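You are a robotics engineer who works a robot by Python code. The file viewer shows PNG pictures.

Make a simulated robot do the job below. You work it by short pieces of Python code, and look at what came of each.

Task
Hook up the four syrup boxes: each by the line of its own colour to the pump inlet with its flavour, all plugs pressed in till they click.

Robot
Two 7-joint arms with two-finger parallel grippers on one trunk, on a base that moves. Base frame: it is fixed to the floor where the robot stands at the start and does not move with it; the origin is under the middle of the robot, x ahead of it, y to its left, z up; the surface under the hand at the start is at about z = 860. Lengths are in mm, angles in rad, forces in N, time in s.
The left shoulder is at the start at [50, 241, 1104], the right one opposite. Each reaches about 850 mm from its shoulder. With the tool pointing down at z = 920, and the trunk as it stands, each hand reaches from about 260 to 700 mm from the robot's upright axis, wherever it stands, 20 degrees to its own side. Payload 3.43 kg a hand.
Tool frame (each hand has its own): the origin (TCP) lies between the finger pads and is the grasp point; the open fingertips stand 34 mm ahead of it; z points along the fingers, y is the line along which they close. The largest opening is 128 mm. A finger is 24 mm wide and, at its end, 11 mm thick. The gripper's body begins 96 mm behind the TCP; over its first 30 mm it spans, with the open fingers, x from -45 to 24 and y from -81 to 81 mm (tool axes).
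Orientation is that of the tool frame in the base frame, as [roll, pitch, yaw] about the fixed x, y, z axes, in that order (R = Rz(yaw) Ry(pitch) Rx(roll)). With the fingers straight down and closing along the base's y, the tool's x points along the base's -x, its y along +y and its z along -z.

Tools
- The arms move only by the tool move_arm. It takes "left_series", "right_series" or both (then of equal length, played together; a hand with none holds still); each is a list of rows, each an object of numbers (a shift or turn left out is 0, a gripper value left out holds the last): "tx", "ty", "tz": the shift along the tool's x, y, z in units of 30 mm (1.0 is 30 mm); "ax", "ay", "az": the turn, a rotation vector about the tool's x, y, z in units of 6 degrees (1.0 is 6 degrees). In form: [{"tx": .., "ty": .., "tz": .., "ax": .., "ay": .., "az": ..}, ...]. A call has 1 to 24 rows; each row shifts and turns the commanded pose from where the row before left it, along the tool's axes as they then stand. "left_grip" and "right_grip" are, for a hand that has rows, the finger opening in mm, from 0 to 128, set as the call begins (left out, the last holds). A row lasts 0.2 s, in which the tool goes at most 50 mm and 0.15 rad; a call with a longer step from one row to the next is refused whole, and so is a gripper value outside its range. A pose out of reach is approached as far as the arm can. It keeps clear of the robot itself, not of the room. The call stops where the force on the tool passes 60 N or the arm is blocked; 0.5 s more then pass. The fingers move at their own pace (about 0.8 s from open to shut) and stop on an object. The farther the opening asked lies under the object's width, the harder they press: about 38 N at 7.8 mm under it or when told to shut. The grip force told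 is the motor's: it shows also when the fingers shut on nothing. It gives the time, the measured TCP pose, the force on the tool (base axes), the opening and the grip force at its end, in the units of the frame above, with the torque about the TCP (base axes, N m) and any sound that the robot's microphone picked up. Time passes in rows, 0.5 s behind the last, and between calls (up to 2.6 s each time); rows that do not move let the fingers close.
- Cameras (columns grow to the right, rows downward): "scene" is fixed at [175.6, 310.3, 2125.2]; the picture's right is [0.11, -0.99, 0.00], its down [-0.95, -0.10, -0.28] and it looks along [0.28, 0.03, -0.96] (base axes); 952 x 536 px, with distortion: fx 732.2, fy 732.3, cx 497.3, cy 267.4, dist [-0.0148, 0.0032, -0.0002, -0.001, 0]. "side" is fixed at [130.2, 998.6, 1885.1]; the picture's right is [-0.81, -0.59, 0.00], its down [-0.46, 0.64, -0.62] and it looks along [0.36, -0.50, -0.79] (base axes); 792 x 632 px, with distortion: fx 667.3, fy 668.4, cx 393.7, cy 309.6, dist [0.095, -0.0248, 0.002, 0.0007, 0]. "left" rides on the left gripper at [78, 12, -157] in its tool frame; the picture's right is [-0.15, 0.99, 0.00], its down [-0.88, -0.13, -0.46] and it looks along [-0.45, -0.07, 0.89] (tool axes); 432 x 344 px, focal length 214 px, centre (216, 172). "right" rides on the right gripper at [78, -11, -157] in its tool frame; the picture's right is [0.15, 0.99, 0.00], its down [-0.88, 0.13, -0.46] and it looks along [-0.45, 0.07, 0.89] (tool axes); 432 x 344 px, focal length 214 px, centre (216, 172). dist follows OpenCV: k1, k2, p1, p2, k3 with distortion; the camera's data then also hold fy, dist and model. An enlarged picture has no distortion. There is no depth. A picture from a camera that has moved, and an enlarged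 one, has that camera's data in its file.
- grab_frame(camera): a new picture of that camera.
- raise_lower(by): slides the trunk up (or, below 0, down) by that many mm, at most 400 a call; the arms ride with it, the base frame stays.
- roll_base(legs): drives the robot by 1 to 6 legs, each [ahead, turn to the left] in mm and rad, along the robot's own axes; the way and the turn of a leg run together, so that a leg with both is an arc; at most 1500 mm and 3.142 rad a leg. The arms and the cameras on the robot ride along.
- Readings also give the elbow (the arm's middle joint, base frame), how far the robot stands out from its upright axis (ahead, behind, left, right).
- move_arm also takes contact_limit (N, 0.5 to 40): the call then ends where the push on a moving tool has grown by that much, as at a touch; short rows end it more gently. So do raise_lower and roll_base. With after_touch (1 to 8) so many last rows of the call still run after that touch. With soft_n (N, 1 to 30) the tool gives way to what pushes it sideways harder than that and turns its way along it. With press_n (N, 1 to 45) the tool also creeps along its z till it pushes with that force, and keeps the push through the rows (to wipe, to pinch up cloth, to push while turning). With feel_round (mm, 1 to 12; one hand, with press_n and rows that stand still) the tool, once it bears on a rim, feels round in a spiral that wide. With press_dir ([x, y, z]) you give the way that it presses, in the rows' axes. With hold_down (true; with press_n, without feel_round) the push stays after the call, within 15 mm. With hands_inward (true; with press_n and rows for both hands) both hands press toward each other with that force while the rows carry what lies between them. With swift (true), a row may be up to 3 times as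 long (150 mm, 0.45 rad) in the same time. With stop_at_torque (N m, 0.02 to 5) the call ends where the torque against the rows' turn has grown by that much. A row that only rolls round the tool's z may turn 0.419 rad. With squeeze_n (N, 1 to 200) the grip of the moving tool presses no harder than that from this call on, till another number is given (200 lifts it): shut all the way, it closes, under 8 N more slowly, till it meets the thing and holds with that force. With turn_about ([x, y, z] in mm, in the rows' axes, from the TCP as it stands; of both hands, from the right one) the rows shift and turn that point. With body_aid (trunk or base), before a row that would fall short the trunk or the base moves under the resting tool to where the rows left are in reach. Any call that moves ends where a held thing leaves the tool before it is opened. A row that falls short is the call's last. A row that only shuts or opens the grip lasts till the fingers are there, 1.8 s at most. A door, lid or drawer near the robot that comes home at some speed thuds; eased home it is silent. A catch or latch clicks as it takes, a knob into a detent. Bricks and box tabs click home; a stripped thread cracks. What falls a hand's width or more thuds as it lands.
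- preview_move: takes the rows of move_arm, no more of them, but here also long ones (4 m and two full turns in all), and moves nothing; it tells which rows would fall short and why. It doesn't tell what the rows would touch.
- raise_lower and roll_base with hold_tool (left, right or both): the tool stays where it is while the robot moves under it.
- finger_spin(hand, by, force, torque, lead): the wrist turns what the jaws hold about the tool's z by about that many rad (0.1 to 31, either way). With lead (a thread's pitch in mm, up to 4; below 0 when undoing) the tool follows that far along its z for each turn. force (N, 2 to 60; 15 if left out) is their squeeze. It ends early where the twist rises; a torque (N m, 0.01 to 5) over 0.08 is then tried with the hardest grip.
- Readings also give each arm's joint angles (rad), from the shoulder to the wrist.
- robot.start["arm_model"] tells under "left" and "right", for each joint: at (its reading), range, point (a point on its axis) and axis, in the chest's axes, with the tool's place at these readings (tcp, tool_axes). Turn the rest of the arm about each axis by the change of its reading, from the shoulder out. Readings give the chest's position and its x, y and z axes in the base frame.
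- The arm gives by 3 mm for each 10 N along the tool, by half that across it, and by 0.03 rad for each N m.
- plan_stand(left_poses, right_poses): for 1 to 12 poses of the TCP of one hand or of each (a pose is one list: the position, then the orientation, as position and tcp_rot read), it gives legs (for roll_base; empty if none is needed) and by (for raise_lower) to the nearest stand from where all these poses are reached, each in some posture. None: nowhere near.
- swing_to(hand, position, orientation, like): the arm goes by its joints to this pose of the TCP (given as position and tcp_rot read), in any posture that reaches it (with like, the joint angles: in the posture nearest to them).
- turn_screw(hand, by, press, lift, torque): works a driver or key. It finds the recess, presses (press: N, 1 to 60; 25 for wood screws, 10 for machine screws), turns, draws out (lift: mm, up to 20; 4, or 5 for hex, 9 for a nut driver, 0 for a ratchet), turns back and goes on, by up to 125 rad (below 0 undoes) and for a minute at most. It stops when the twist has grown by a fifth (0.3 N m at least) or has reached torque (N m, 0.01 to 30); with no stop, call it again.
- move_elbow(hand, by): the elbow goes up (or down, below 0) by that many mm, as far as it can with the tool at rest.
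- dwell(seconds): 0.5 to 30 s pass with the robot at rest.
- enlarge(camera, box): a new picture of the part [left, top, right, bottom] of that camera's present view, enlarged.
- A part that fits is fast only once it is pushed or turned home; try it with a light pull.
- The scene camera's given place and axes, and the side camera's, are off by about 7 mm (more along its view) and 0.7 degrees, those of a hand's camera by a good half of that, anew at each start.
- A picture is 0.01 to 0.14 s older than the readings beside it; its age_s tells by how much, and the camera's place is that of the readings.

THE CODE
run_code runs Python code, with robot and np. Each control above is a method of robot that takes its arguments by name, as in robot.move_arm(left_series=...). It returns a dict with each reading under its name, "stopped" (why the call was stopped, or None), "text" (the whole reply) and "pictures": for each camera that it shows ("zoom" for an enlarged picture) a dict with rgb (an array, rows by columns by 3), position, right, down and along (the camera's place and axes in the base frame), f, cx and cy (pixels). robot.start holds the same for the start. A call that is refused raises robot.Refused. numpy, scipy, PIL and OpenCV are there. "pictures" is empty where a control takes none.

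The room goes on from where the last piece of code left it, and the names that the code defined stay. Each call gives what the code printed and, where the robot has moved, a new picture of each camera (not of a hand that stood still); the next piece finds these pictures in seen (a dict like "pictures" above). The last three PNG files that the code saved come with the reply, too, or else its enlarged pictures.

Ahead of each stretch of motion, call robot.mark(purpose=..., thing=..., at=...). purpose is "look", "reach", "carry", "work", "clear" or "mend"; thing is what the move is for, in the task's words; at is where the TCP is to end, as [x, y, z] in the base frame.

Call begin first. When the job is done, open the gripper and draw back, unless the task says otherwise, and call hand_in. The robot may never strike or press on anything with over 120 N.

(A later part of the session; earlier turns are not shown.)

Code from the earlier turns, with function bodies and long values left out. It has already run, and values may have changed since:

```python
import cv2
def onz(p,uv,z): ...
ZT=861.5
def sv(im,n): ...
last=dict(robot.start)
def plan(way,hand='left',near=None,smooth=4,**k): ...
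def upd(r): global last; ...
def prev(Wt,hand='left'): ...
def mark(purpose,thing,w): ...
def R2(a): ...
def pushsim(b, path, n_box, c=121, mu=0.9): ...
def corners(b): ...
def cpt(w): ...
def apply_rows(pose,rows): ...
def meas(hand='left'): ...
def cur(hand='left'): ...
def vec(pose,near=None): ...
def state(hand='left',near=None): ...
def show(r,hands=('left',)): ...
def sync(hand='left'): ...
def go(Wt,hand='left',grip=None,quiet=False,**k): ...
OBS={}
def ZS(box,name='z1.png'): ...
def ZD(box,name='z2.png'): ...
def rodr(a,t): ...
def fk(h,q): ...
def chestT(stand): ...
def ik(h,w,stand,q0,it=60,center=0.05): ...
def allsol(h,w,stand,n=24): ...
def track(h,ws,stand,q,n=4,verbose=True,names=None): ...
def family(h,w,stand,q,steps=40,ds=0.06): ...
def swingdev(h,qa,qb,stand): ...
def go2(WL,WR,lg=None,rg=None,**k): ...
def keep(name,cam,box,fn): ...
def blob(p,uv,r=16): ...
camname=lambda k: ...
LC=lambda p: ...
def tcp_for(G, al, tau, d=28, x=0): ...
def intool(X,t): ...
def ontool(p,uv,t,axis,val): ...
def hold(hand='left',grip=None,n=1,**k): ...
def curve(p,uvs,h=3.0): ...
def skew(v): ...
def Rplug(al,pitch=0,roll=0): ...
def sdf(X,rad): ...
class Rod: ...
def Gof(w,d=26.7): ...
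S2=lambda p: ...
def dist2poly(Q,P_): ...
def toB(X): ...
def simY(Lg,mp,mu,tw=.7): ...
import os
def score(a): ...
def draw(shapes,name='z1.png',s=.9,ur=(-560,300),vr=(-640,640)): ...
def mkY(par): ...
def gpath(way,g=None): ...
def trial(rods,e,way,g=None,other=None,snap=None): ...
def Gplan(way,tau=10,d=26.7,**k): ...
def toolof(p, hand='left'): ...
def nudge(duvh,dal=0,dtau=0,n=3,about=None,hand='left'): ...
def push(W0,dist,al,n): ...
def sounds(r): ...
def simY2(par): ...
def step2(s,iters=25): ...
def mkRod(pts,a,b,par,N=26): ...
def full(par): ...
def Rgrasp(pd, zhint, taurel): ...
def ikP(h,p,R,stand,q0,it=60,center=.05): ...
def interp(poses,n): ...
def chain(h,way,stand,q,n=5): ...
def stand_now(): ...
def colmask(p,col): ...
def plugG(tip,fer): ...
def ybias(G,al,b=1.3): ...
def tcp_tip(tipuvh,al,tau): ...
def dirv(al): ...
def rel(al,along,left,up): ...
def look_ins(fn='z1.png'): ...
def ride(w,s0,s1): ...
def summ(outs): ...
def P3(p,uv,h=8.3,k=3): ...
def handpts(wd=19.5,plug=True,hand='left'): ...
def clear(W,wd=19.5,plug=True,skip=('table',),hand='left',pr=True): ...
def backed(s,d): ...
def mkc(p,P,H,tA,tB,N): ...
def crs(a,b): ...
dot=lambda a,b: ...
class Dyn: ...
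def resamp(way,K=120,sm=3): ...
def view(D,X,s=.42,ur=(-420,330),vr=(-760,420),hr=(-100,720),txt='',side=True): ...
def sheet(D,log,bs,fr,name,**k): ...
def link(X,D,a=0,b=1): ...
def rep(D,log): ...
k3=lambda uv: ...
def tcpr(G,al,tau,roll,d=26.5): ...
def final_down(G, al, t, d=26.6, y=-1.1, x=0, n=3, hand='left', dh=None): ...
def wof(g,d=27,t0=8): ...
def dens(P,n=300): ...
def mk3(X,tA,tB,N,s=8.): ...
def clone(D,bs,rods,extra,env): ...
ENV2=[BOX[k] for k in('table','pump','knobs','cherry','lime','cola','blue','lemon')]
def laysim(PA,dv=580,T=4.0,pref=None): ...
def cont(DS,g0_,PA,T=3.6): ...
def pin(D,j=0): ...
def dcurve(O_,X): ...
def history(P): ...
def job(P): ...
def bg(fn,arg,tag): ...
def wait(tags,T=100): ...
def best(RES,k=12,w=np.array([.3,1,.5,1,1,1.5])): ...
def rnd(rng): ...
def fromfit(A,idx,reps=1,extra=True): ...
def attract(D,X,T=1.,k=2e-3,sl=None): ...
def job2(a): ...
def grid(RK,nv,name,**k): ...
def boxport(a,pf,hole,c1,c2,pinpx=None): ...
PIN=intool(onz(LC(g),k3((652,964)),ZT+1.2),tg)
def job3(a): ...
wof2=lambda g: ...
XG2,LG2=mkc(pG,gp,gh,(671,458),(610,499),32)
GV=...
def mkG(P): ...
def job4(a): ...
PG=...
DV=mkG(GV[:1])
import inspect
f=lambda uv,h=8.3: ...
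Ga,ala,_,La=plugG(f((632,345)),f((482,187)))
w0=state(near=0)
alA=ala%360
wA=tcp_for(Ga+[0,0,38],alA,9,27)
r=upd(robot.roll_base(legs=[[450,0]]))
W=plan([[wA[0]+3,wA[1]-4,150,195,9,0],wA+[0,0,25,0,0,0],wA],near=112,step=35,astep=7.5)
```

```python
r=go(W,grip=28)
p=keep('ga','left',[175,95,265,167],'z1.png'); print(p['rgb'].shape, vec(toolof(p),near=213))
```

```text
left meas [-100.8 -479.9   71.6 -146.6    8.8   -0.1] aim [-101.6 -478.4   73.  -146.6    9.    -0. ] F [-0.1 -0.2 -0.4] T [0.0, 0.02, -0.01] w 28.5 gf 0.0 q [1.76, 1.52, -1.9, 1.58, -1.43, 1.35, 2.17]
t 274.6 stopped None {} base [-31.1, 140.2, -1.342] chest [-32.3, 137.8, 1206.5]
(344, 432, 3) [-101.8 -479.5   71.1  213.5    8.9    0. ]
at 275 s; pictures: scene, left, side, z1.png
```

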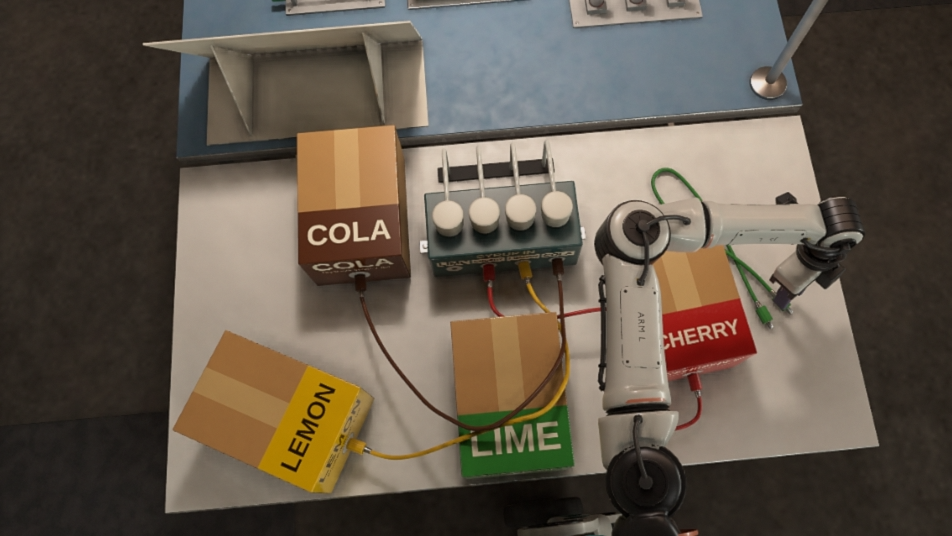

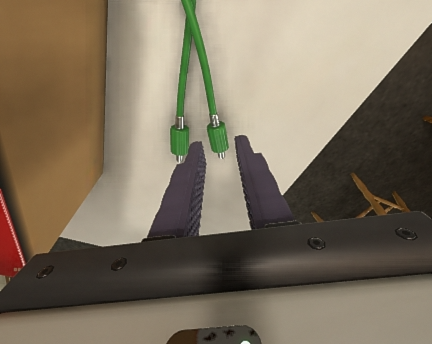

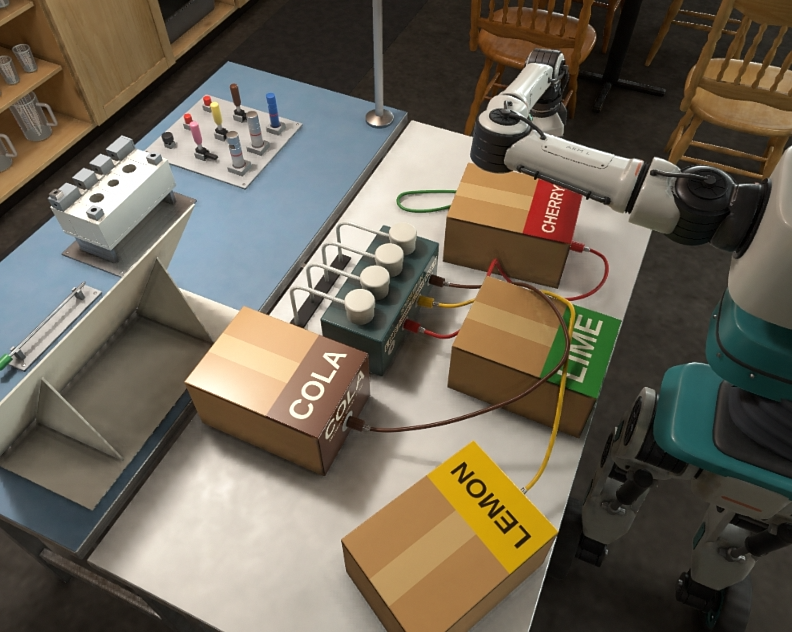

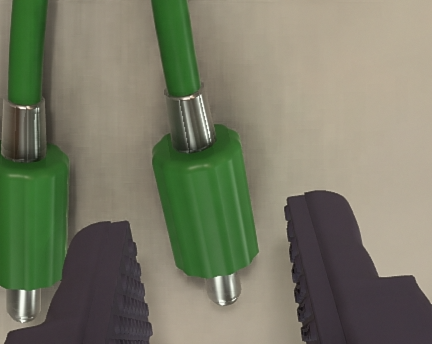

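```python
sv(cv2.resize(p['rgb'],None,fx=3,fy=3,interpolation=cv2.INTER_CUBIC),'z1.png')
```

```text
at 275 s; pictures: z1.png
```

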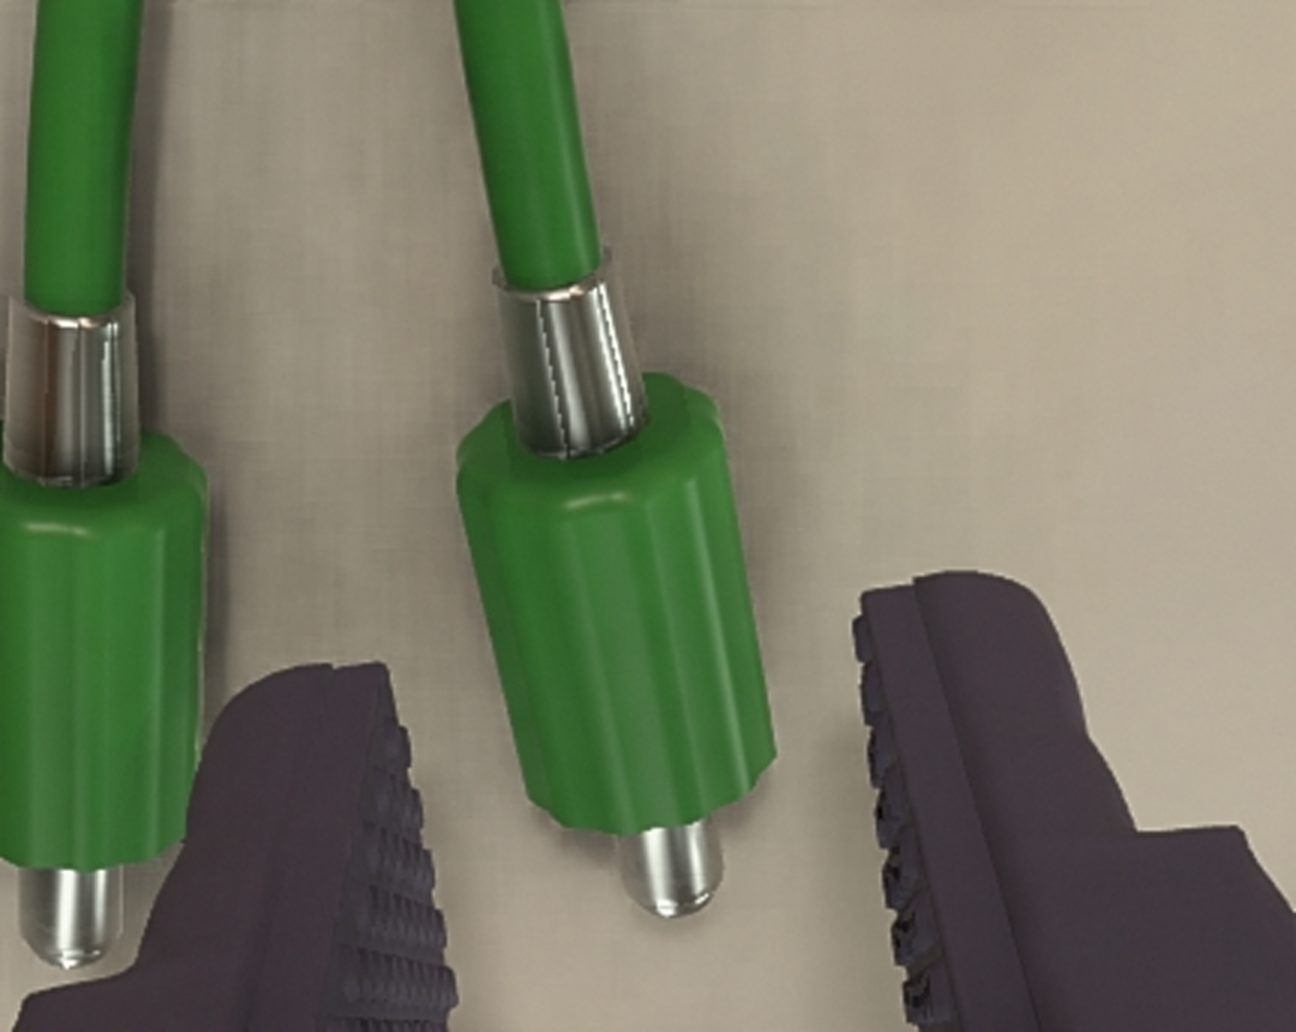

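```python
G1,a1,pt1,L1=plugG(P3(p,(677,908)),P3(p,(550,262))); print(G1,a1%360,L1)
G2,a2,_,L2=plugG(P3(p,(70,960)),P3(p,(71,296))); print(G2,a2%360,L2)
Wd=final_down(G1,a1%360,toolof(p),d=27,n=4); print(np.round(Wd,1))
```

```text
[-105.8 -479.6    8.3] 215.2397768069081 52.93250362418086
[-125.4 -445.     8.3] 199.11110095050262 54.46293798261568
shift [ -0.    1.4 -36.1   1.7   0.    0. ]
[[-101.6 -478.1   63.9  213.8    9.    -0. ]
 [-101.6 -477.7   54.9  214.3    9.    -0. ]
 [-101.6 -477.4   45.9  214.7    9.    -0. ]
 [-101.6 -477.    36.8  215.1    9.    -0. ]]
at 275 s; pictures: none, as the robot has not moved
```

```python
r=go(Wd,contact_limit=7)
if not r['stopped']:
    r=hold(grip=0)
    g=keep('gag','left',[160,110,280,205],'z1.png'); print(vec(toolof(g),near=213))
```

```text
left meas [-102.  -478.4   35.9 -145.1    8.7   -0.1] aim [-101.6 -477.    36.8 -144.9    9.    -0. ] F [-0.1  0.2  0.4] T [0.04, -0.01, 0.04] w 28.5 gf 0.0 q [1.69, 1.5, -1.93, 1.57, -1.43, 1.24, 2.19]
t 276.4 stopped None {} base [-31.1, 140.2, -1.342] chest [-32.3, 137.9, 1206.5]
left meas [-100.6 -476.9   37.2 -145.     8.9    0. ] aim [-101.6 -477.    36.8 -144.9    9.    -0. ] F [-0.2 -1.4  0.2] T [-0.03, 0.01, -0.02] w 17.6 gf 38.5 q [1.69, 1.51, -1.93, 1.58, -1.43, 1.23, 2.18]
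t 277.1 stopped None {'left_mean force': [0.23, 0.18, 0.27], 'right_mean force': [0.2, -0.05, 0.01]} base [-35.6, 140.2, -1.347] chest [-32.3, 137.9, 1206.5]
[-102.4 -477.3   34.4  215.     9.     0.1]
at 277 s; pictures: scene, left, side, z1.png
```

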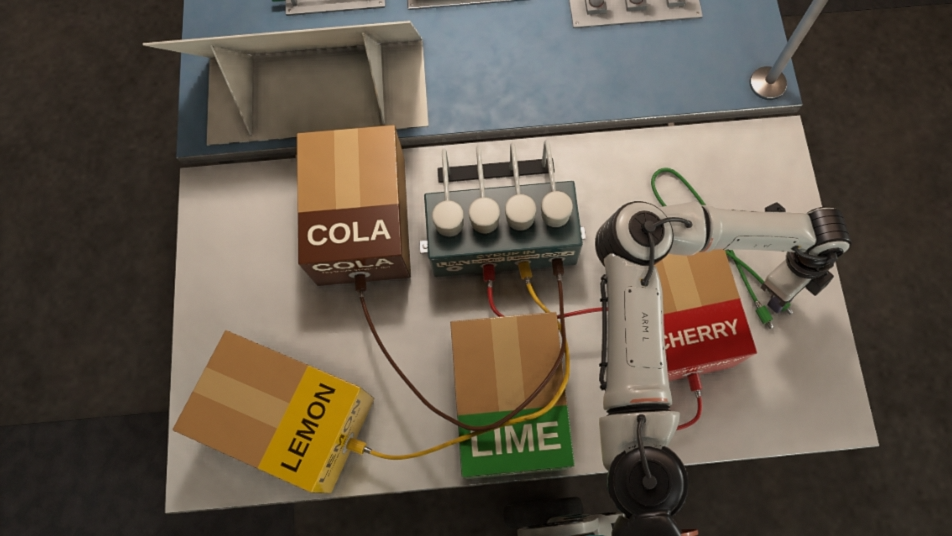

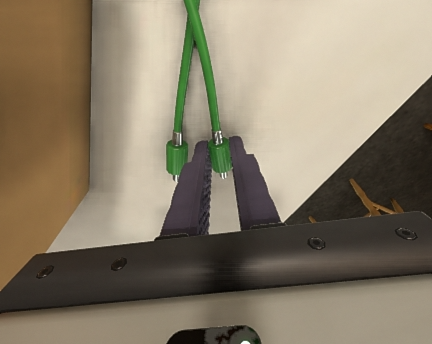

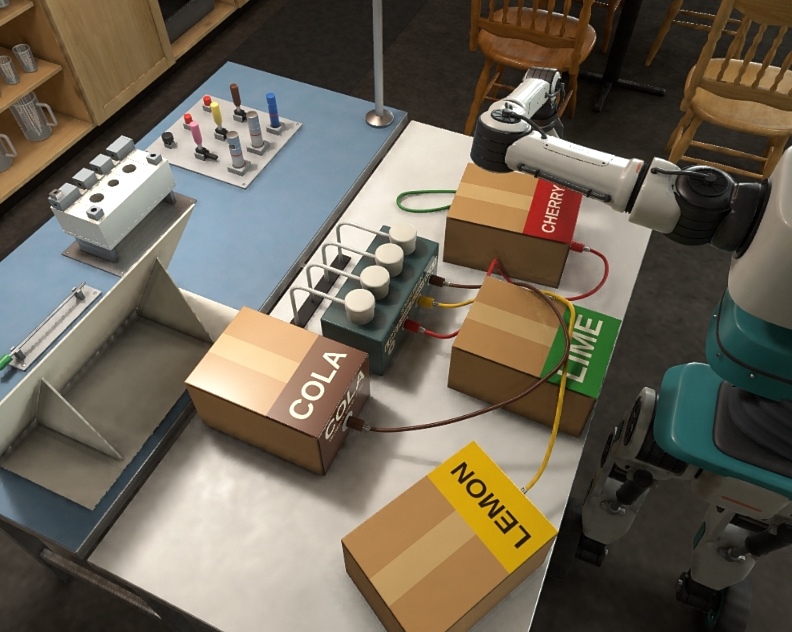

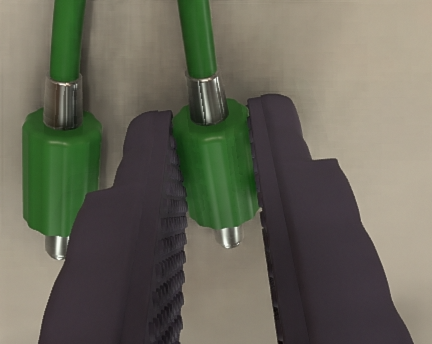

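```python
print('old PIN',PIN)
sv(cv2.resize(g['rgb'],None,fx=3,fy=3,interpolation=cv2.INTER_CUBIC),'z1.png')
tg=toolof(g)
for nm,px in(('tip',(231.5,244.5)),('fer',(202.5,76))):
    print(nm,intool(onz(LC(g),px,ZT+8.3),tg))
print([k for k in OBS]); print(GV); print(len(PG),PG[:2])
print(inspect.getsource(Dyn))
```

```text
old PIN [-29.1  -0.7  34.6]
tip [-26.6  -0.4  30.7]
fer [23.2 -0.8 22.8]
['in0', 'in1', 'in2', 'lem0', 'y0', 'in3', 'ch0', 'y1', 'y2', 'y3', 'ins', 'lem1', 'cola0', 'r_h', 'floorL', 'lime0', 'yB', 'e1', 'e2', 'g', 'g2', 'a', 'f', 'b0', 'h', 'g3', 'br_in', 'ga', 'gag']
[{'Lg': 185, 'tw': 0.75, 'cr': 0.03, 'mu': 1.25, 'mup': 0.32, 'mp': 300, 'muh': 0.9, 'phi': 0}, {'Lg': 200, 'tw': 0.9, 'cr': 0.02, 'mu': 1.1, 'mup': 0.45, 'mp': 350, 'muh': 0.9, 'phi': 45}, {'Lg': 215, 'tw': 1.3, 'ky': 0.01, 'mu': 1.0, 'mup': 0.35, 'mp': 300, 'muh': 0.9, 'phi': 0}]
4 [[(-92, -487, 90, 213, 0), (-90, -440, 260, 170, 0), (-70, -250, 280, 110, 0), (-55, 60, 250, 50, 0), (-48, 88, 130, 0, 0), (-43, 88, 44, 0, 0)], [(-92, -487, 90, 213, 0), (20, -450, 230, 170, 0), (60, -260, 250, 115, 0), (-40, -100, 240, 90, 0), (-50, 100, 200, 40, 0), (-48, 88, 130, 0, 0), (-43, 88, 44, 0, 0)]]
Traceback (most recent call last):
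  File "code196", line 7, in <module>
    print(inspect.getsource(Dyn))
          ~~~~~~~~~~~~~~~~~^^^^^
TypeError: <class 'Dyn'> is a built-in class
at 277 s; pictures: z1.png
```

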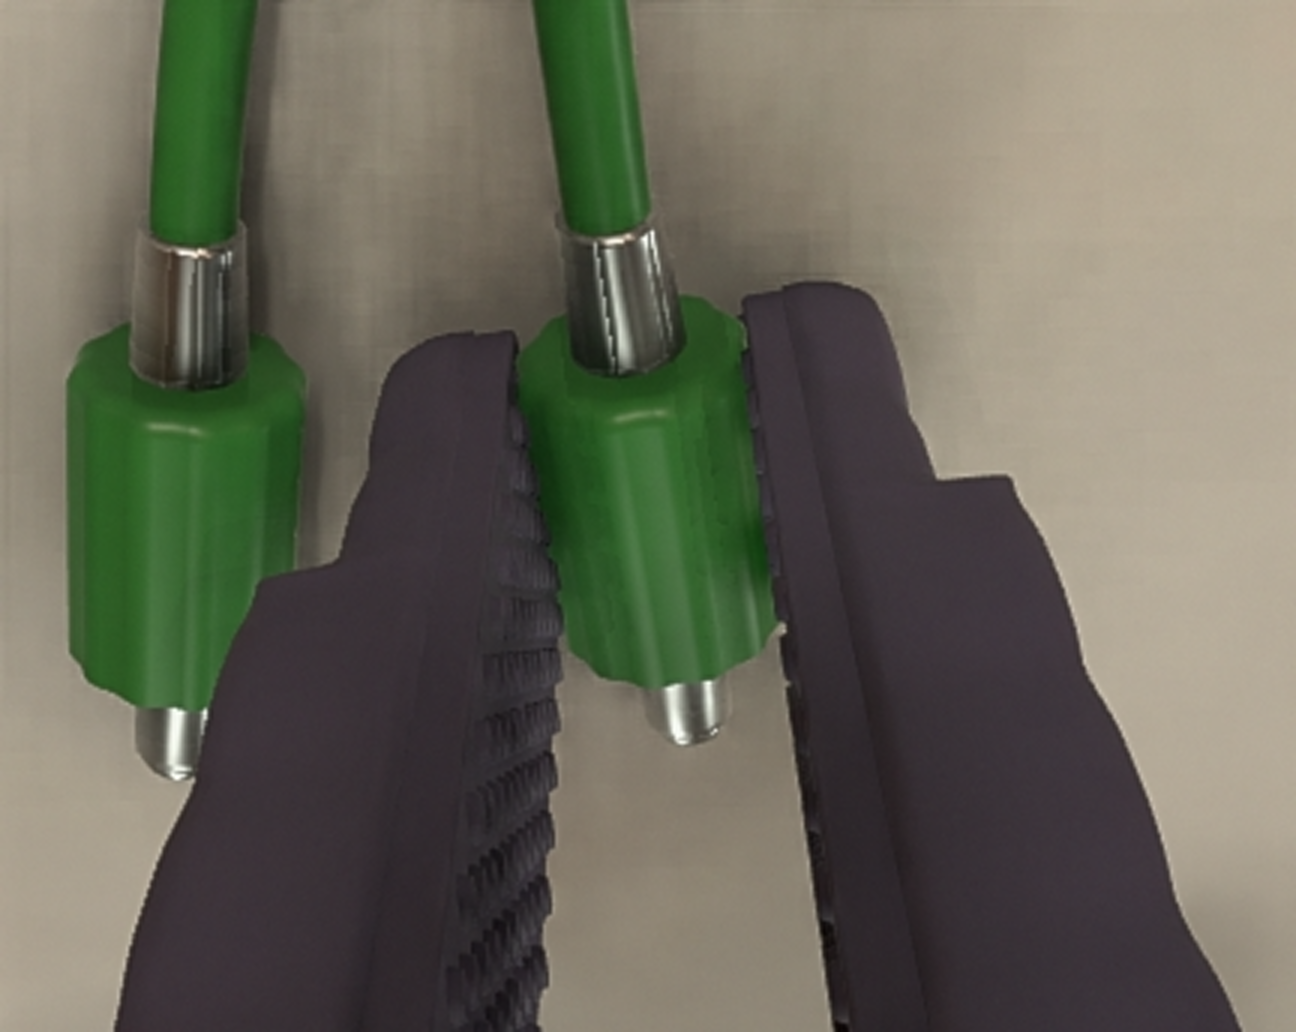

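```python
print(plugG(P3(g,(693,736)),P3(g,(607,217)))); print(plugG(P3(g,(178,771)),P3(g,(190,226))))
for nm,px in(('tip',(693,736)),('fer',(607,217))): print(nm,intool(onz(LC(g),k3(px),ZT+8.3),tg))
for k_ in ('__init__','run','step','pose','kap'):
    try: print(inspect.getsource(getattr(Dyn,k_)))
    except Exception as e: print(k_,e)
print([k for k in dir(Dyn) if not k.startswith('__')]); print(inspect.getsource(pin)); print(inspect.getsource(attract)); print(ENV2); print(os.cpu_count())
```

```text
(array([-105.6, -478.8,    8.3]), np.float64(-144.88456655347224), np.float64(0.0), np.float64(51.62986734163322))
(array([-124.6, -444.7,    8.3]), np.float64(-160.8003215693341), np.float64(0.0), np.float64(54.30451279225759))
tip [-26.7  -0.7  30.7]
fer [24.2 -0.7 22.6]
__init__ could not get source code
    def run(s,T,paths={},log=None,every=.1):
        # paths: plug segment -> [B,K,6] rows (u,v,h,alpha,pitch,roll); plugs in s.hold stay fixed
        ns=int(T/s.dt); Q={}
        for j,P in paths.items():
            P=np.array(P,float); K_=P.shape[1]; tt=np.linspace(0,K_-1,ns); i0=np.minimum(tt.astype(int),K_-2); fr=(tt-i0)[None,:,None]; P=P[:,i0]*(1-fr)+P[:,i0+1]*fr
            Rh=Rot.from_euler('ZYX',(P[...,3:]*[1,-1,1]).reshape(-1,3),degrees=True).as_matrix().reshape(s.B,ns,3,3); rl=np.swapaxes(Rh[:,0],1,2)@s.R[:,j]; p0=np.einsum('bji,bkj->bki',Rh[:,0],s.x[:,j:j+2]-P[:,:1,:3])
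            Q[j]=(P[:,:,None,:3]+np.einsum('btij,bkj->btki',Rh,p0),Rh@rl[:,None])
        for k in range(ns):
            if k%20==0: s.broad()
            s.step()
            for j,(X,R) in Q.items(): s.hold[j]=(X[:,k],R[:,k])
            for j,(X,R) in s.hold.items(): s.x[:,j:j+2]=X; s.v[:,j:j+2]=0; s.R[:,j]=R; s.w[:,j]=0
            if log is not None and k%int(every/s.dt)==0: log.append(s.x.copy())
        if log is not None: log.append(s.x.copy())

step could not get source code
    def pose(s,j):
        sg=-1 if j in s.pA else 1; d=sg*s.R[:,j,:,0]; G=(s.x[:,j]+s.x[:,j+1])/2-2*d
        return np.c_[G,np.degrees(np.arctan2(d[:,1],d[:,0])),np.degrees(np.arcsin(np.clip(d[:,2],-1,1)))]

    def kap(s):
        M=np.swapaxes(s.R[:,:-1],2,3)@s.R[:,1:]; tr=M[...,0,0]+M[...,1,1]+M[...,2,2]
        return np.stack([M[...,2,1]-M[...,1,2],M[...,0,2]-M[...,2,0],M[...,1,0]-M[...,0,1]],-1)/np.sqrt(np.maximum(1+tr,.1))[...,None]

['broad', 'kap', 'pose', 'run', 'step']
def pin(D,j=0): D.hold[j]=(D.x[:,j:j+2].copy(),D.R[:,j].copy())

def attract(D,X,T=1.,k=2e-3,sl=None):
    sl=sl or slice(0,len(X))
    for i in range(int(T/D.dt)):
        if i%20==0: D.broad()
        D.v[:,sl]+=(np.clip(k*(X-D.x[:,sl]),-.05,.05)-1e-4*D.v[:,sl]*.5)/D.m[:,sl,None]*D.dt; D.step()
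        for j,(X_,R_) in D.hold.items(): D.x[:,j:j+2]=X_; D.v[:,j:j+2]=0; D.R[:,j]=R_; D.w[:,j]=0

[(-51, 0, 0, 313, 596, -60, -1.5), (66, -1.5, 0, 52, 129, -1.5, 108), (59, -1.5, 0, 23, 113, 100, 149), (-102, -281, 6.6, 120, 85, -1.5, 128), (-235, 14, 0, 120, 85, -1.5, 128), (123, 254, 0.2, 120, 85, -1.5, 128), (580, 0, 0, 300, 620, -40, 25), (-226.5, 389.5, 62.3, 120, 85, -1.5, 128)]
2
at 277 s; pictures: none, as the robot has not moved
```

```python
end=[(-48,88,130,0,0),(-43,88,44,0,0)]
def route(u,h,al,v0=-400,D=410,uend=-55):
    return [(-98,-482,90,213,0),((u-98)/2,-445,h-15,(213+al)/2,0),(u,v0,h,al,0),(u-1,v0+30,h,al,0),(u-9,v0+D-30,h,al,0),(u-10,v0+D,h,al,0),(uend,80,h-25,al*.4,0)]+end
PG2=[route(-70,260,120),route(0,250,120),route(-60,260,80),route(-40,230,150)]
for t_ in('ga0','ga1'):
    if os.path.exists(t_+'.pk'): os.remove(t_+'.pk')
bg(job4,(PG2[:2],6.),'ga0'); bg(job4,(PG2[2:],6.),'ga1'); RG2=wait(['ga0','ga1'],100)
if RG2: grid(RG2,3,'z1.png')
```

```text
running
at 277 s; pictures: none, as the robot has not moved
```

```python
RG2=wait(['ga0','ga1'],110)
if RG2: grid(RG2,3,'z1.png')
```

```text
done
0 [[40, -465, 8, -83, 0], [36, -442, 8, -83, 3], [-6, -500, 8, -100, 1]]
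1 [[40, -470, 8, -83, 0], [39, -447, 8, -82, 2], [4, -494, 8, -97, 0]]
2 [[-111, -487, 27, -97, -47], [-109, -482, 36, -98, -43], [-119, -499, 19, -106, -43]]
3 [[38, -474, 8, -84, 0], [38, -454, 8, -83, 2], [-14, -484, 10, -105, -11]]
at 277 s; pictures: z1.png
```

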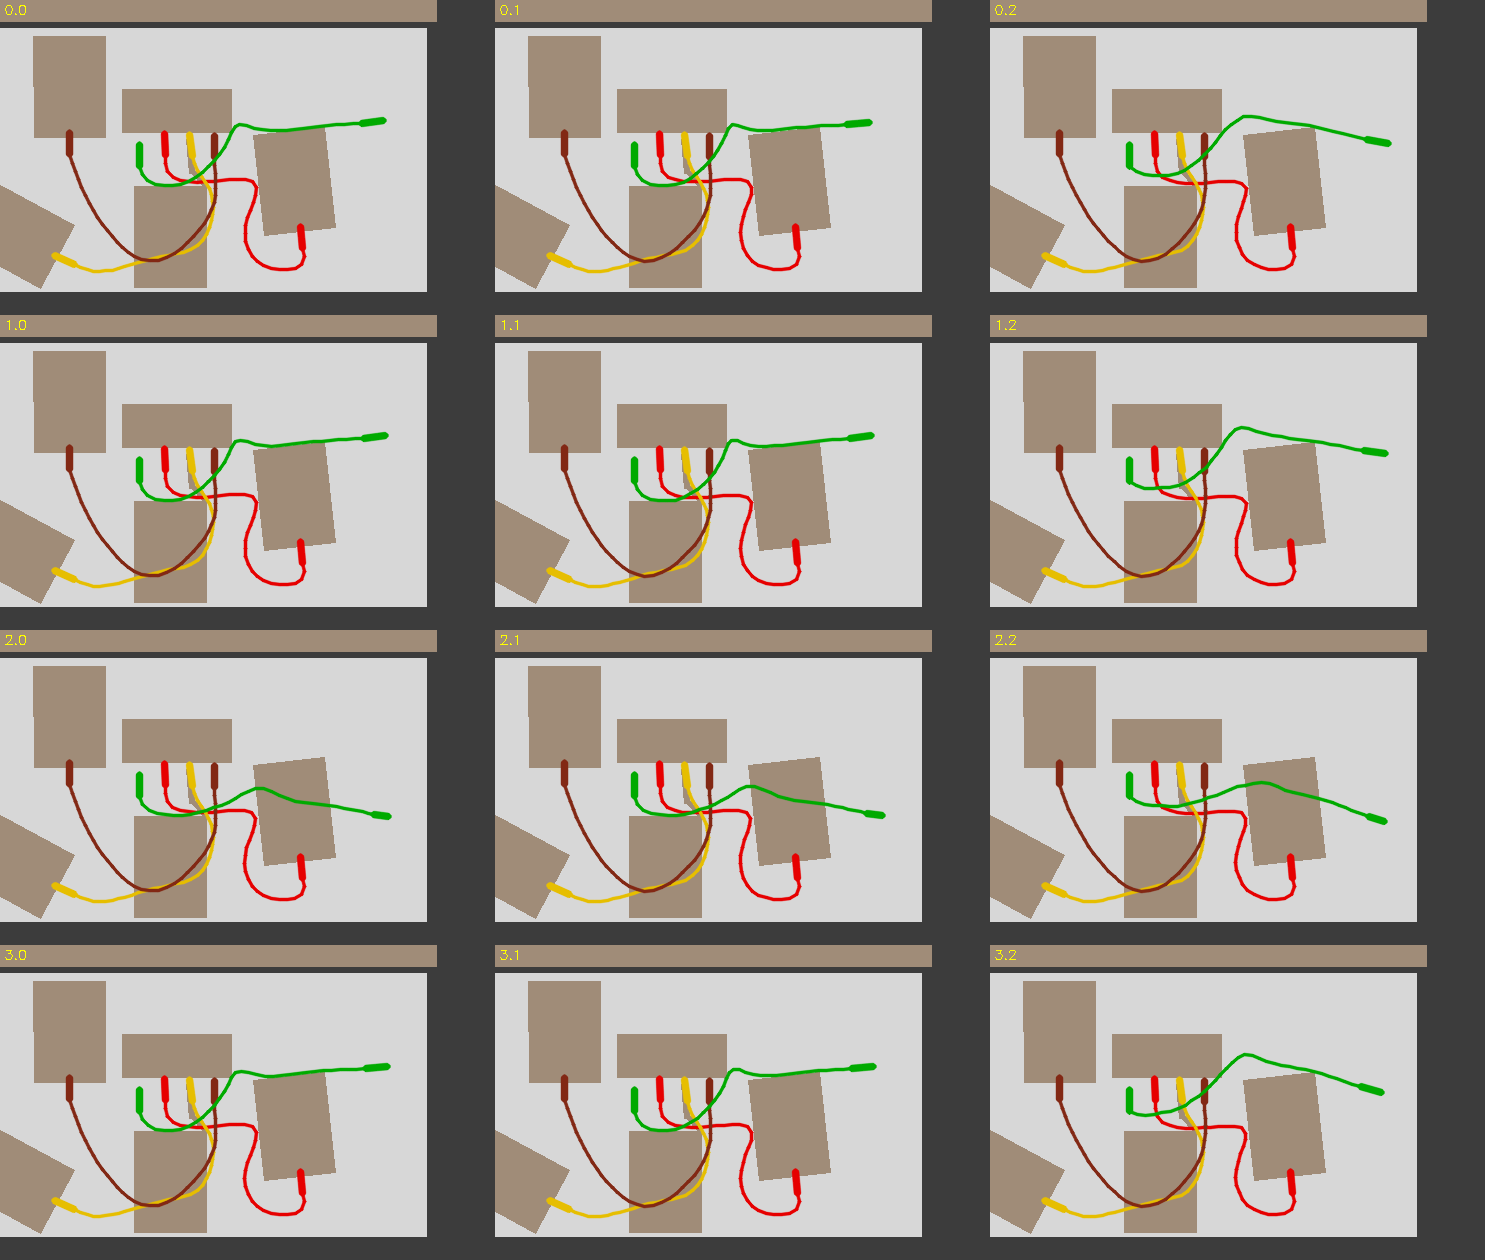

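```python
PIN=np.array([-27.6,-0.8,32.2])
way=[wof(x,26.5,7) for x in [(-100,-481,70,214,0),(-58,-447,225,175,0),(-12,-400,247,126,0)]]
W=plan(way,near=215,step=30,astep=6.5); print(len(W),prev(W)); clear(W,wd=17.6)
s0=stand_now()
for D_ in(380,410,440):
    s1=backed(s0,-D_); print('drive',D_,np.round(s1))
    w3=ride(W[-1],s0,s1)
    track('left',[state(near=215),W[-1],w3,wof((-55,80,225,50),26.5,7),wof((-48,88,130,0),26.5,5),wof((-43,88,44,0),26.5,5),wof((-15,88,44,0),26.5,5)],[s0,s0]+[s1]*5,last['left_joint angles'],n=8)
```

```text
18 left hand would fall short: row 17 (row 17: joint 3, 6 at its end (1 is at the shoulder); short by 5.0 mm and 0.052 rad; another posture of the arm reaches the last pose; with body_aid the robot looks for a place from which the rows are in reach)
{'cherry': (21, 0.0, (24, -81, -96))}
drive 380 [-638.  289.  -89. 1206.]
 [-101.6 -477.    36.8  215.1    9. ] [-631.   -91.   -88.9 1206. ] [1.48, 1.53, -1.71, 1.59, -1.45, 1.25, 2.19] err 0.0 mg 0.76 elbow [ -79. -163.  339.]
 [ -10.1 -402.6  273.3  126.     7. ] [-631.   -91.   -88.9 1206. ] [2.37, 1.46, -1.91, 1.25, -1.59, 2.01, 0.39] err 60.8 mg 0.0 elbow [ -82. -171.  377.]
 [-17.4 -22.7 273.3 126.    7. ] [-638.3  288.9  -88.9 1206. ] [2.46, 1.46, -2.01, 1.25, -1.58, 2.01, 0.39] err 56.0 mg 0.0 elbow [-89. 210. 380.]
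 [-57.1  77.5 251.3  50.    7. ] [-638.3  288.9  -88.9 1206. ] [0.67, 2.23, -0.7, 1.86, -1.16, 1.59, -0.87] err 0.0 mg 0.34 elbow [-145.  348.  495.]
 [-50.3  88.  156.4   0.    5. ] [-638.3  288.9  -88.9 1206. ] [0.95, 2.18, -1.12, 2.0, -1.38, 1.36, -1.71] err 0.0 mg 0.38 elbow [-135.  377.  446.]
 [-45.3  88.   70.4   0.    5. ] [-638.3  288.9  -88.9 1206. ] [0.9, 2.09, -1.34, 1.98, -1.5, 1.11, -1.66] err 0.0 mg 0.47 elbow [-120.  355.  433.]
 [-17.3  88.   70.4   0.    5. ] [-638.3  288.9  -88.9 1206. ] [0.87, 2.08, -1.33, 1.88, -1.46, 1.1, -1.75] err 0.0 mg 0.49 elbow [-118.  348.  434.]
drive 410 [-639.  319.  -89. 1206.]
 [-101.6 -477.    36.8  215.1    9. ] [-631.   -91.   -88.9 1206. ] [1.48, 1.53, -1.71, 1.59, -1.45, 1.25, 2.19] err 0.0 mg 0.76 elbow [ -79. -163.  339.]
 [ -10.1 -402.6  273.3  126.     7. ] [-631.   -91.   -88.9 1206. ] [2.37, 1.46, -1.91, 1.25, -1.59, 2.01, 0.39] err 60.8 mg 0.0 elbow [ -82. -171.  377.]
 [-18.    7.3 273.3 126.    7. ] [-638.9  318.9  -88.9 1206. ] [2.46, 1.46, -2.01, 1.25, -1.58, 2.01, 0.39] err 56.0 mg 0.0 elbow [-90. 240. 380.]
 [-57.1  77.5 251.3  50.    7. ] [-638.9  318.9  -88.9 1206. ] [0.54, 2.17, -0.58, 1.79, -1.16, 1.59, -0.84] err 0.0 mg 0.4 elbow [-136.  350.  495.]
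 [-50.3  88.  156.4   0.    5. ] [-638.9  318.9  -88.9 1206. ] [0.79, 2.12, -0.99, 1.94, -1.34, 1.32, -1.67] err 0.0 mg 0.44 elbow [-126.  376.  457.]
 [-45.3  88.   70.4   0.    5. ] [-638.9  318.9  -88.9 1206. ] [0.75, 2.02, -1.2, 1.93, -1.47, 1.1, -1.62] err 0.0 mg 0.54 elbow [-111.  355.  436.]
 [-17.3  88.   70.4   0.    5. ] [-638.9  318.9  -88.9 1206. ] [0.74, 2.01, -1.2, 1.82, -1.43, 1.1, -1.72] err 0.0 mg 0.56 elbow [-109.  350.  434.]
drive 440 [-639.  349.  -89. 1206.]
 [-101.6 -477.    36.8  215.1    9. ] [-631.   -91.   -88.9 1206. ] [1.48, 1.53, -1.71, 1.59, -1.45, 1.25, 2.19] err 0.0 mg 0.76 elbow [ -79. -163.  339.]
 [ -10.1 -402.6  273.3  126.     7. ] [-631.   -91.   -88.9 1206. ] [2.37, 1.46, -1.91, 1.25, -1.59, 2.01, 0.39] err 60.8 mg 0.0 elbow [ -82. -171.  377.]
 [-18.5  37.3 273.3 126.    7. ] [-639.4  348.9  -88.9 1206. ] [2.46, 1.46, -2.01, 1.25, -1.58, 2.01, 0.39] err 56.0 mg 0.0 elbow [-91. 270. 380.]
 [-57.1  77.5 251.3  50.    7. ] [-639.4  348.9  -88.9 1206. ] [0.99, 1.75, -0.64, 1.71, -1.5, 2.01, -0.71] err 0.0 mg 0.0 elbow [-91. 337. 382.]
 [-50.3  88.  156.4   0.    5. ] [-639.4  348.9  -88.9 1206. ] [0.62, 2.07, -0.85, 1.87, -1.32, 1.31, -1.65] err 0.0 mg 0.5 elbow [-119.  376.  461.]
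 [-45.3  88.   70.4   0.    5. ] [-639.4  348.9  -88.9 1206. ] [0.57, 1.96, -1.02, 1.86, -1.44, 1.1, -1.6] err 0.0 mg 0.6 elbow [-105.  356.  436.]
 [-17.3  88.   70.4   0.    5. ] [-639.4  348.9  -88.9 1206. ] [0.56, 1.95, -1.02, 1.75, -1.4, 1.1, -1.7] err 0.0 mg 0.62 elbow [-104.  352.  433.]
at 277 s; pictures: scene, side
```

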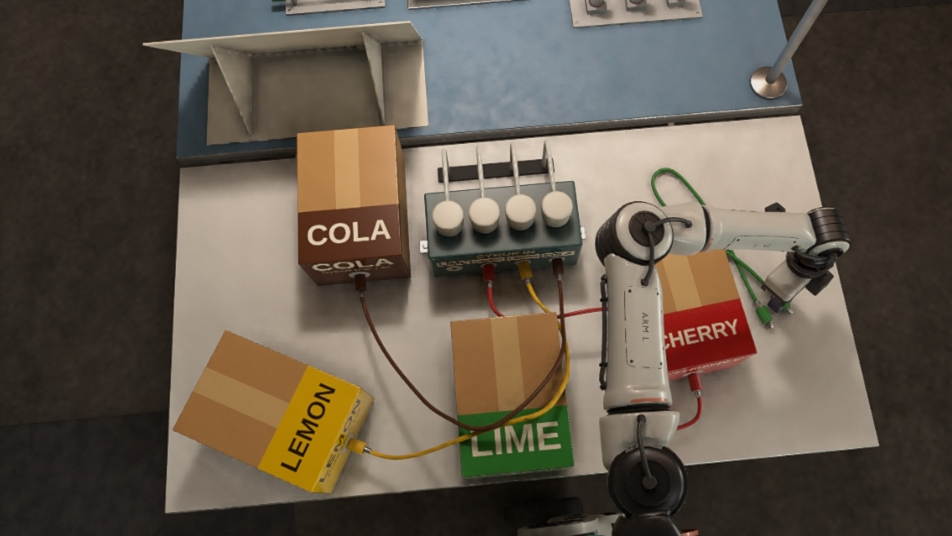

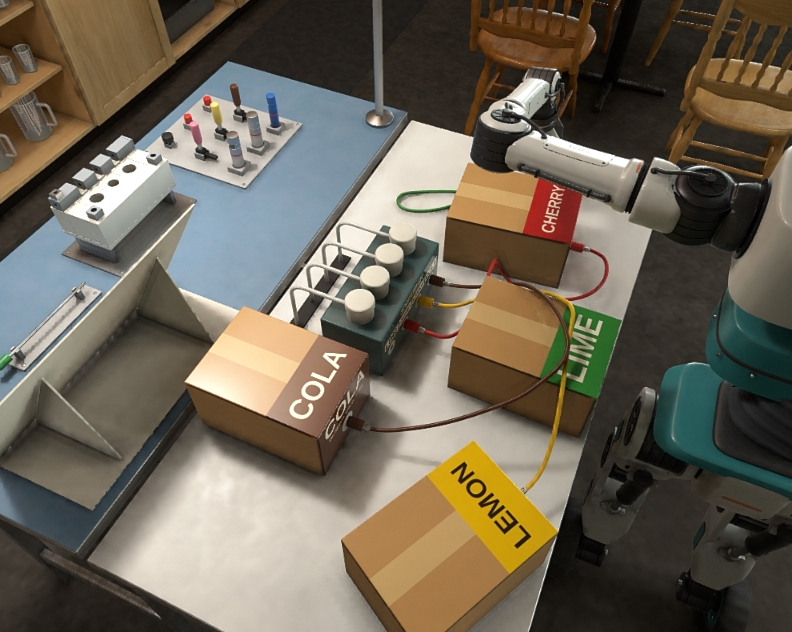

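```python
for (u_,h_,al_,t_) in((-25,228,130,-2),(-25,235,128,-6),(-30,220,130,0)):
    way=[wof((-100,-481,70,214,0),26.5,8),wof((-62,-450,h_-20,177,0),26.5,4),wof((u_,-405,h_,al_,0),26.5,t_)]
    W=plan(way,near=215,step=30,astep=6.5); print(len(W),prev(W)); clear(W,wd=17.6)
    s1=backed(s0,-410); w3=ride(W[-1],s0,s1)
    track('left',[state(near=215),W[-1],w3,wof((-52,80,210,55),26.5,3),wof((-48,88,130,0),26.5,5)],[s0,s0]+[s1]*3,last['left_joint angles'],n=8)
```

```text
18 left hand would fall short: row 16, 17 (row 16: joint 1, 6 at its end (1 is at the shoulder); short by 5.0 mm and 0.052 rad; another posture of the arm reaches the last pose; with body_aid the robot looks for a place from which the rows are in reach)
{'cherry': (21, 0.0, (24, -81, -96))}
 [-101.6 -477.    36.8  215.1    9. ] [-631.   -91.   -88.9 1206. ] [1.48, 1.53, -1.71, 1.59, -1.45, 1.25, 2.19] err 0.0 mg 0.76 elbow [ -79. -163.  339.]
 [ -25.6 -404.3  254.5  130.    -2. ] [-631.   -91.   -88.9 1206. ] [1.46, 1.62, -0.99, 1.53, -1.6, 2.01, 0.58] err 0.9 mg 0.0 elbow [ -78. -134.  355.]
 [-33.5   5.6 254.5 130.   -2. ] [-638.9  318.9  -88.9 1206. ] [0.31, 2.04, -0.35, 1.53, -1.14, 1.55, 0.49] err 0.0 mg 0.46 elbow [-118.  302.  479.]
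 [-52.8  78.9 236.5  55.    3. ] [-638.9  318.9  -88.9 1206. ] [0.59, 2.18, -0.68, 1.78, -1.12, 1.51, -0.81] err 0.0 mg 0.39 elbow [-137.  359.  492.]
 [-50.3  88.  156.4   0.    5. ] [-638.9  318.9  -88.9 1206. ] [0.79, 2.12, -0.99, 1.94, -1.34, 1.32, -1.67] err 0.0 mg 0.44 elbow [-126.  376.  456.]
18 every row is in reach
{'cherry': (21, 0.0, (24, -81, -96))}
 [-101.6 -477.    36.8  215.1    9. ] [-631.   -91.   -88.9 1206. ] [1.48, 1.53, -1.71, 1.59, -1.45, 1.25, 2.19] err 0.0 mg 0.76 elbow [ -79. -163.  339.]
 [ -26.7 -402.8  261.4  128.    -6. ] [-631.   -91.   -88.9 1206. ] [1.26, 1.68, -0.81, 1.61, -1.58, 1.94, 0.57] err 0.0 mg 0.07 elbow [ -80. -116.  364.]
 [-34.6   7.1 261.4 128.   -6. ] [-638.9  318.9  -88.9 1206. ] [0.37, 2.11, -0.43, 1.61, -1.12, 1.46, 0.46] err 0.0 mg 0.46 elbow [-127.  317.  492.]
 [-52.8  78.9 236.5  55.    3. ] [-638.9  318.9  -88.9 1206. ] [0.59, 2.18, -0.68, 1.78, -1.12, 1.51, -0.81] err 0.0 mg 0.39 elbow [-137.  359.  491.]
 [-50.3  88.  156.4   0.    5. ] [-638.9  318.9  -88.9 1206. ] [0.79, 2.12, -0.99, 1.94, -1.34, 1.32, -1.67] err 0.0 mg 0.44 elbow [-126.  376.  456.]
18 left hand would fall short: row 16, 17 (row 16: joint 6 at its end (1 is at the shoulder); short by 3.0 mm and 0.035 rad; another posture of the arm reaches the last pose; with body_aid the robot looks for a place from which the rows are in reach)
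{'cherry': (21, 0.0, (24, -81, -96))}
 [-101.6 -477.    36.8  215.1    9. ] [-631.   -91.   -88.9 1206. ] [1.48, 1.53, -1.71, 1.59, -1.45, 1.25, 2.19] err 0.0 mg 0.76 elbow [ -79. -163.  339.]
 [ -30.  -405.   246.5  130.     0. ] [-631.   -91.   -88.9 1206. ] [1.5, 1.61, -1.06, 1.52, -1.59, 2.01, 0.59] err 3.3 mg 0.0 elbow [ -78. -138.  354.]
 [-37.9   4.9 246.5 130.    0. ] [-638.9  318.9  -88.9 1206. ] [0.76, 1.66, -0.39, 1.52, -1.52, 1.94, 0.59] err 0.0 mg 0.06 elbow [-87. 280. 372.]
 [-52.8  78.9 236.5  55.    3. ] [-638.9  318.9  -88.9 1206. ] [0.59, 2.18, -0.68, 1.78, -1.12, 1.51, -0.81] err 0.0 mg 0.39 elbow [-137.  359.  491.]
 [-50.3  88.  156.4   0.    5. ] [-638.9  318.9  -88.9 1206. ] [0.79, 2.12, -0.99, 1.94, -1.34, 1.32, -1.67] err 0.0 mg 0.44 elbow [-126.  376.  456.]
at 277 s; pictures: scene, side
```

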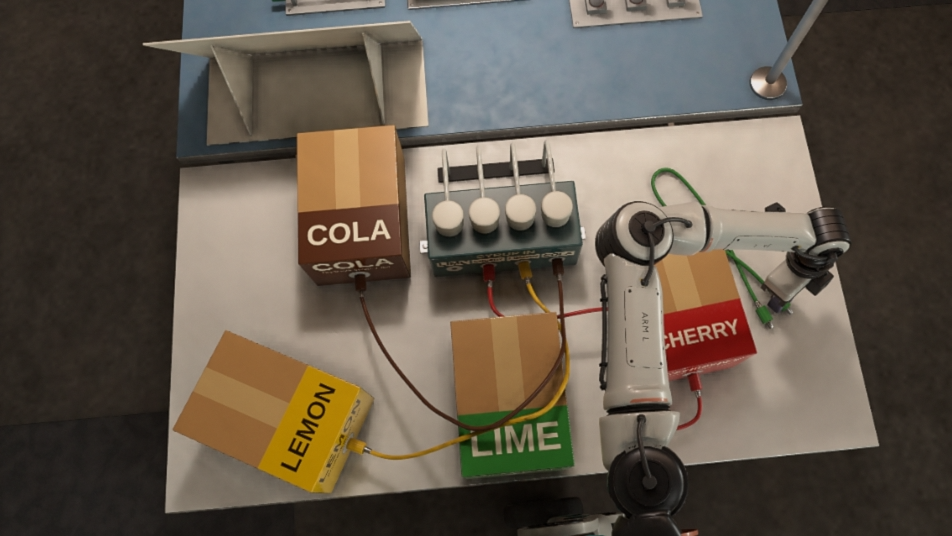

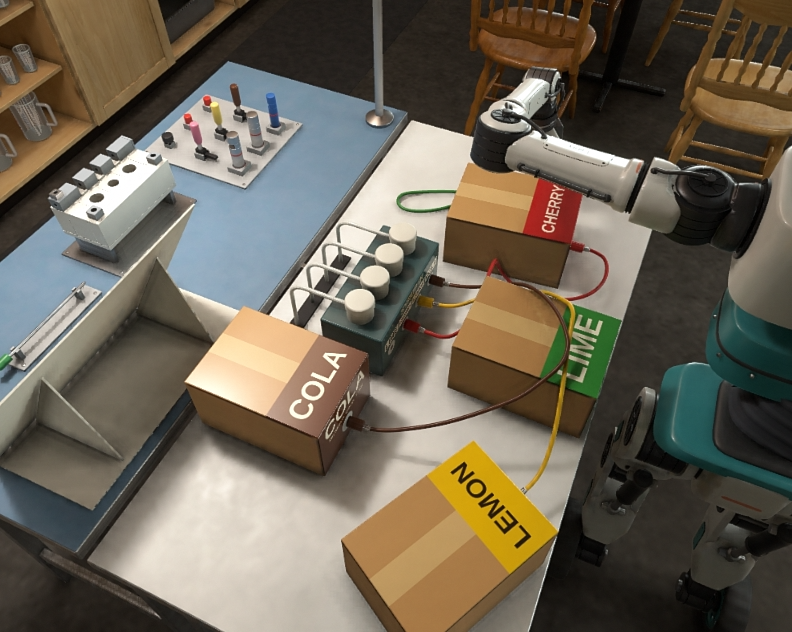

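```python
def route2(u,h,al,p):
    return [(-100,-481,70,214,0),((u-100)/2,-450,h-20,177,p*.3),(u,-405,h,al,p),(u-1,-375,h,al,p),(u-7,-25,h,al,p),(u-8,5,h,al,p),(-52,80,210,55,-3)]+end
PG3=[route2(-25,232,128,-11),route2(0,228,130,-13)]
for t_ in('ga0','ga1'):
    if os.path.exists(t_+'.pk'): os.remove(t_+'.pk')
bg(job4,(PG3[:1],6.),'ga0'); bg(job4,(PG3[1:],6.),'ga1'); RG3=wait(['ga0','ga1'],110)
if RG3: grid(RG3,3,'z1.png')
```

```text
done
0 [[39, -473, 8, -84, 0], [38, -448, 8, -83, 2], [2, -493, 8, -98, 0]]
1 [[38, -473, 8, -84, 0], [39, -448, 8, -82, 2], [-7, -477, 10, -103, -9]]
at 277 s; pictures: z1.png
```

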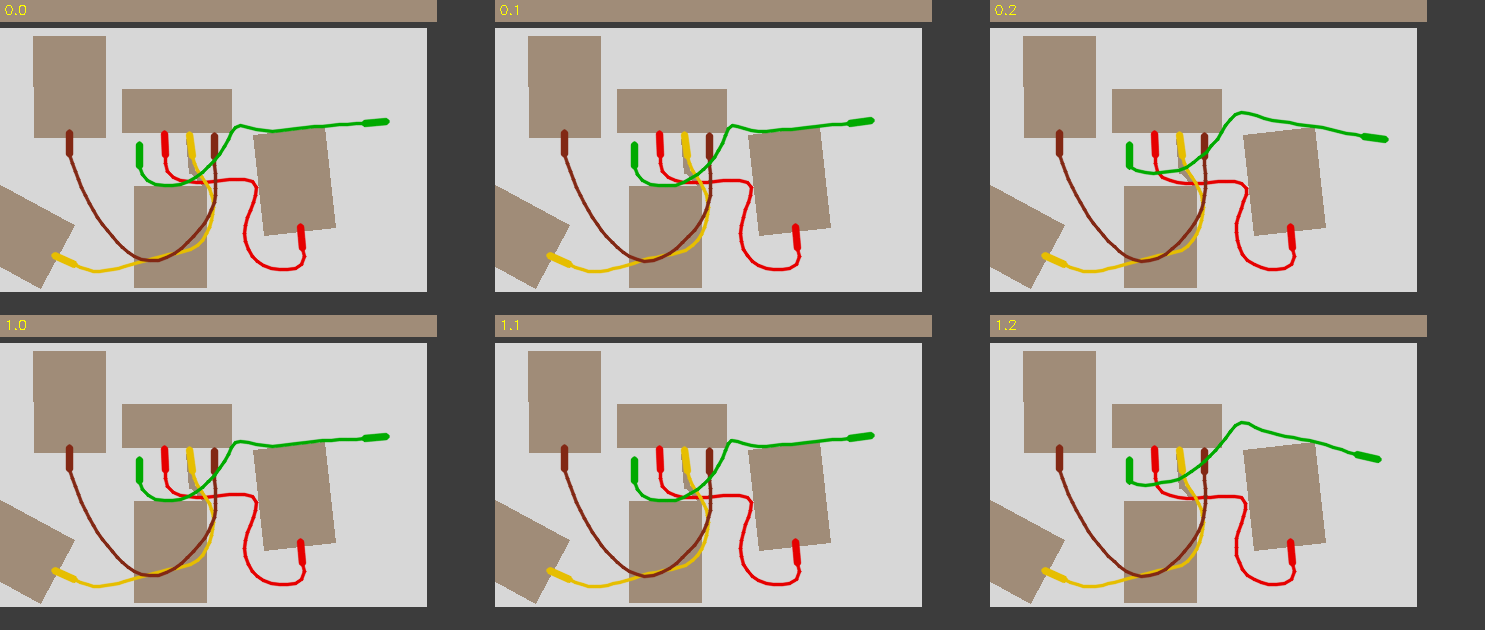

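```python
log=np.array(RG3[0][4]); print(log.shape); n_=len(XG2)
print('free end min v, min h',np.round(log[:,:,n_-1,1].min(0)),np.round(log[:,:,n_-1,2].min(0)))
sv(np.vstack([np.hstack([view(DV,log[i,j],s=.3,side=True,txt=f'{i}.{j}') for i in(3,7,10,13,17)]) for j in(0,2)]),'z1.png')
```

```text
(39, 3, 142, 3)
free end min v, min h [-529. -519. -533.] [4. 3. 0.]
at 277 s; pictures: z1.png
```

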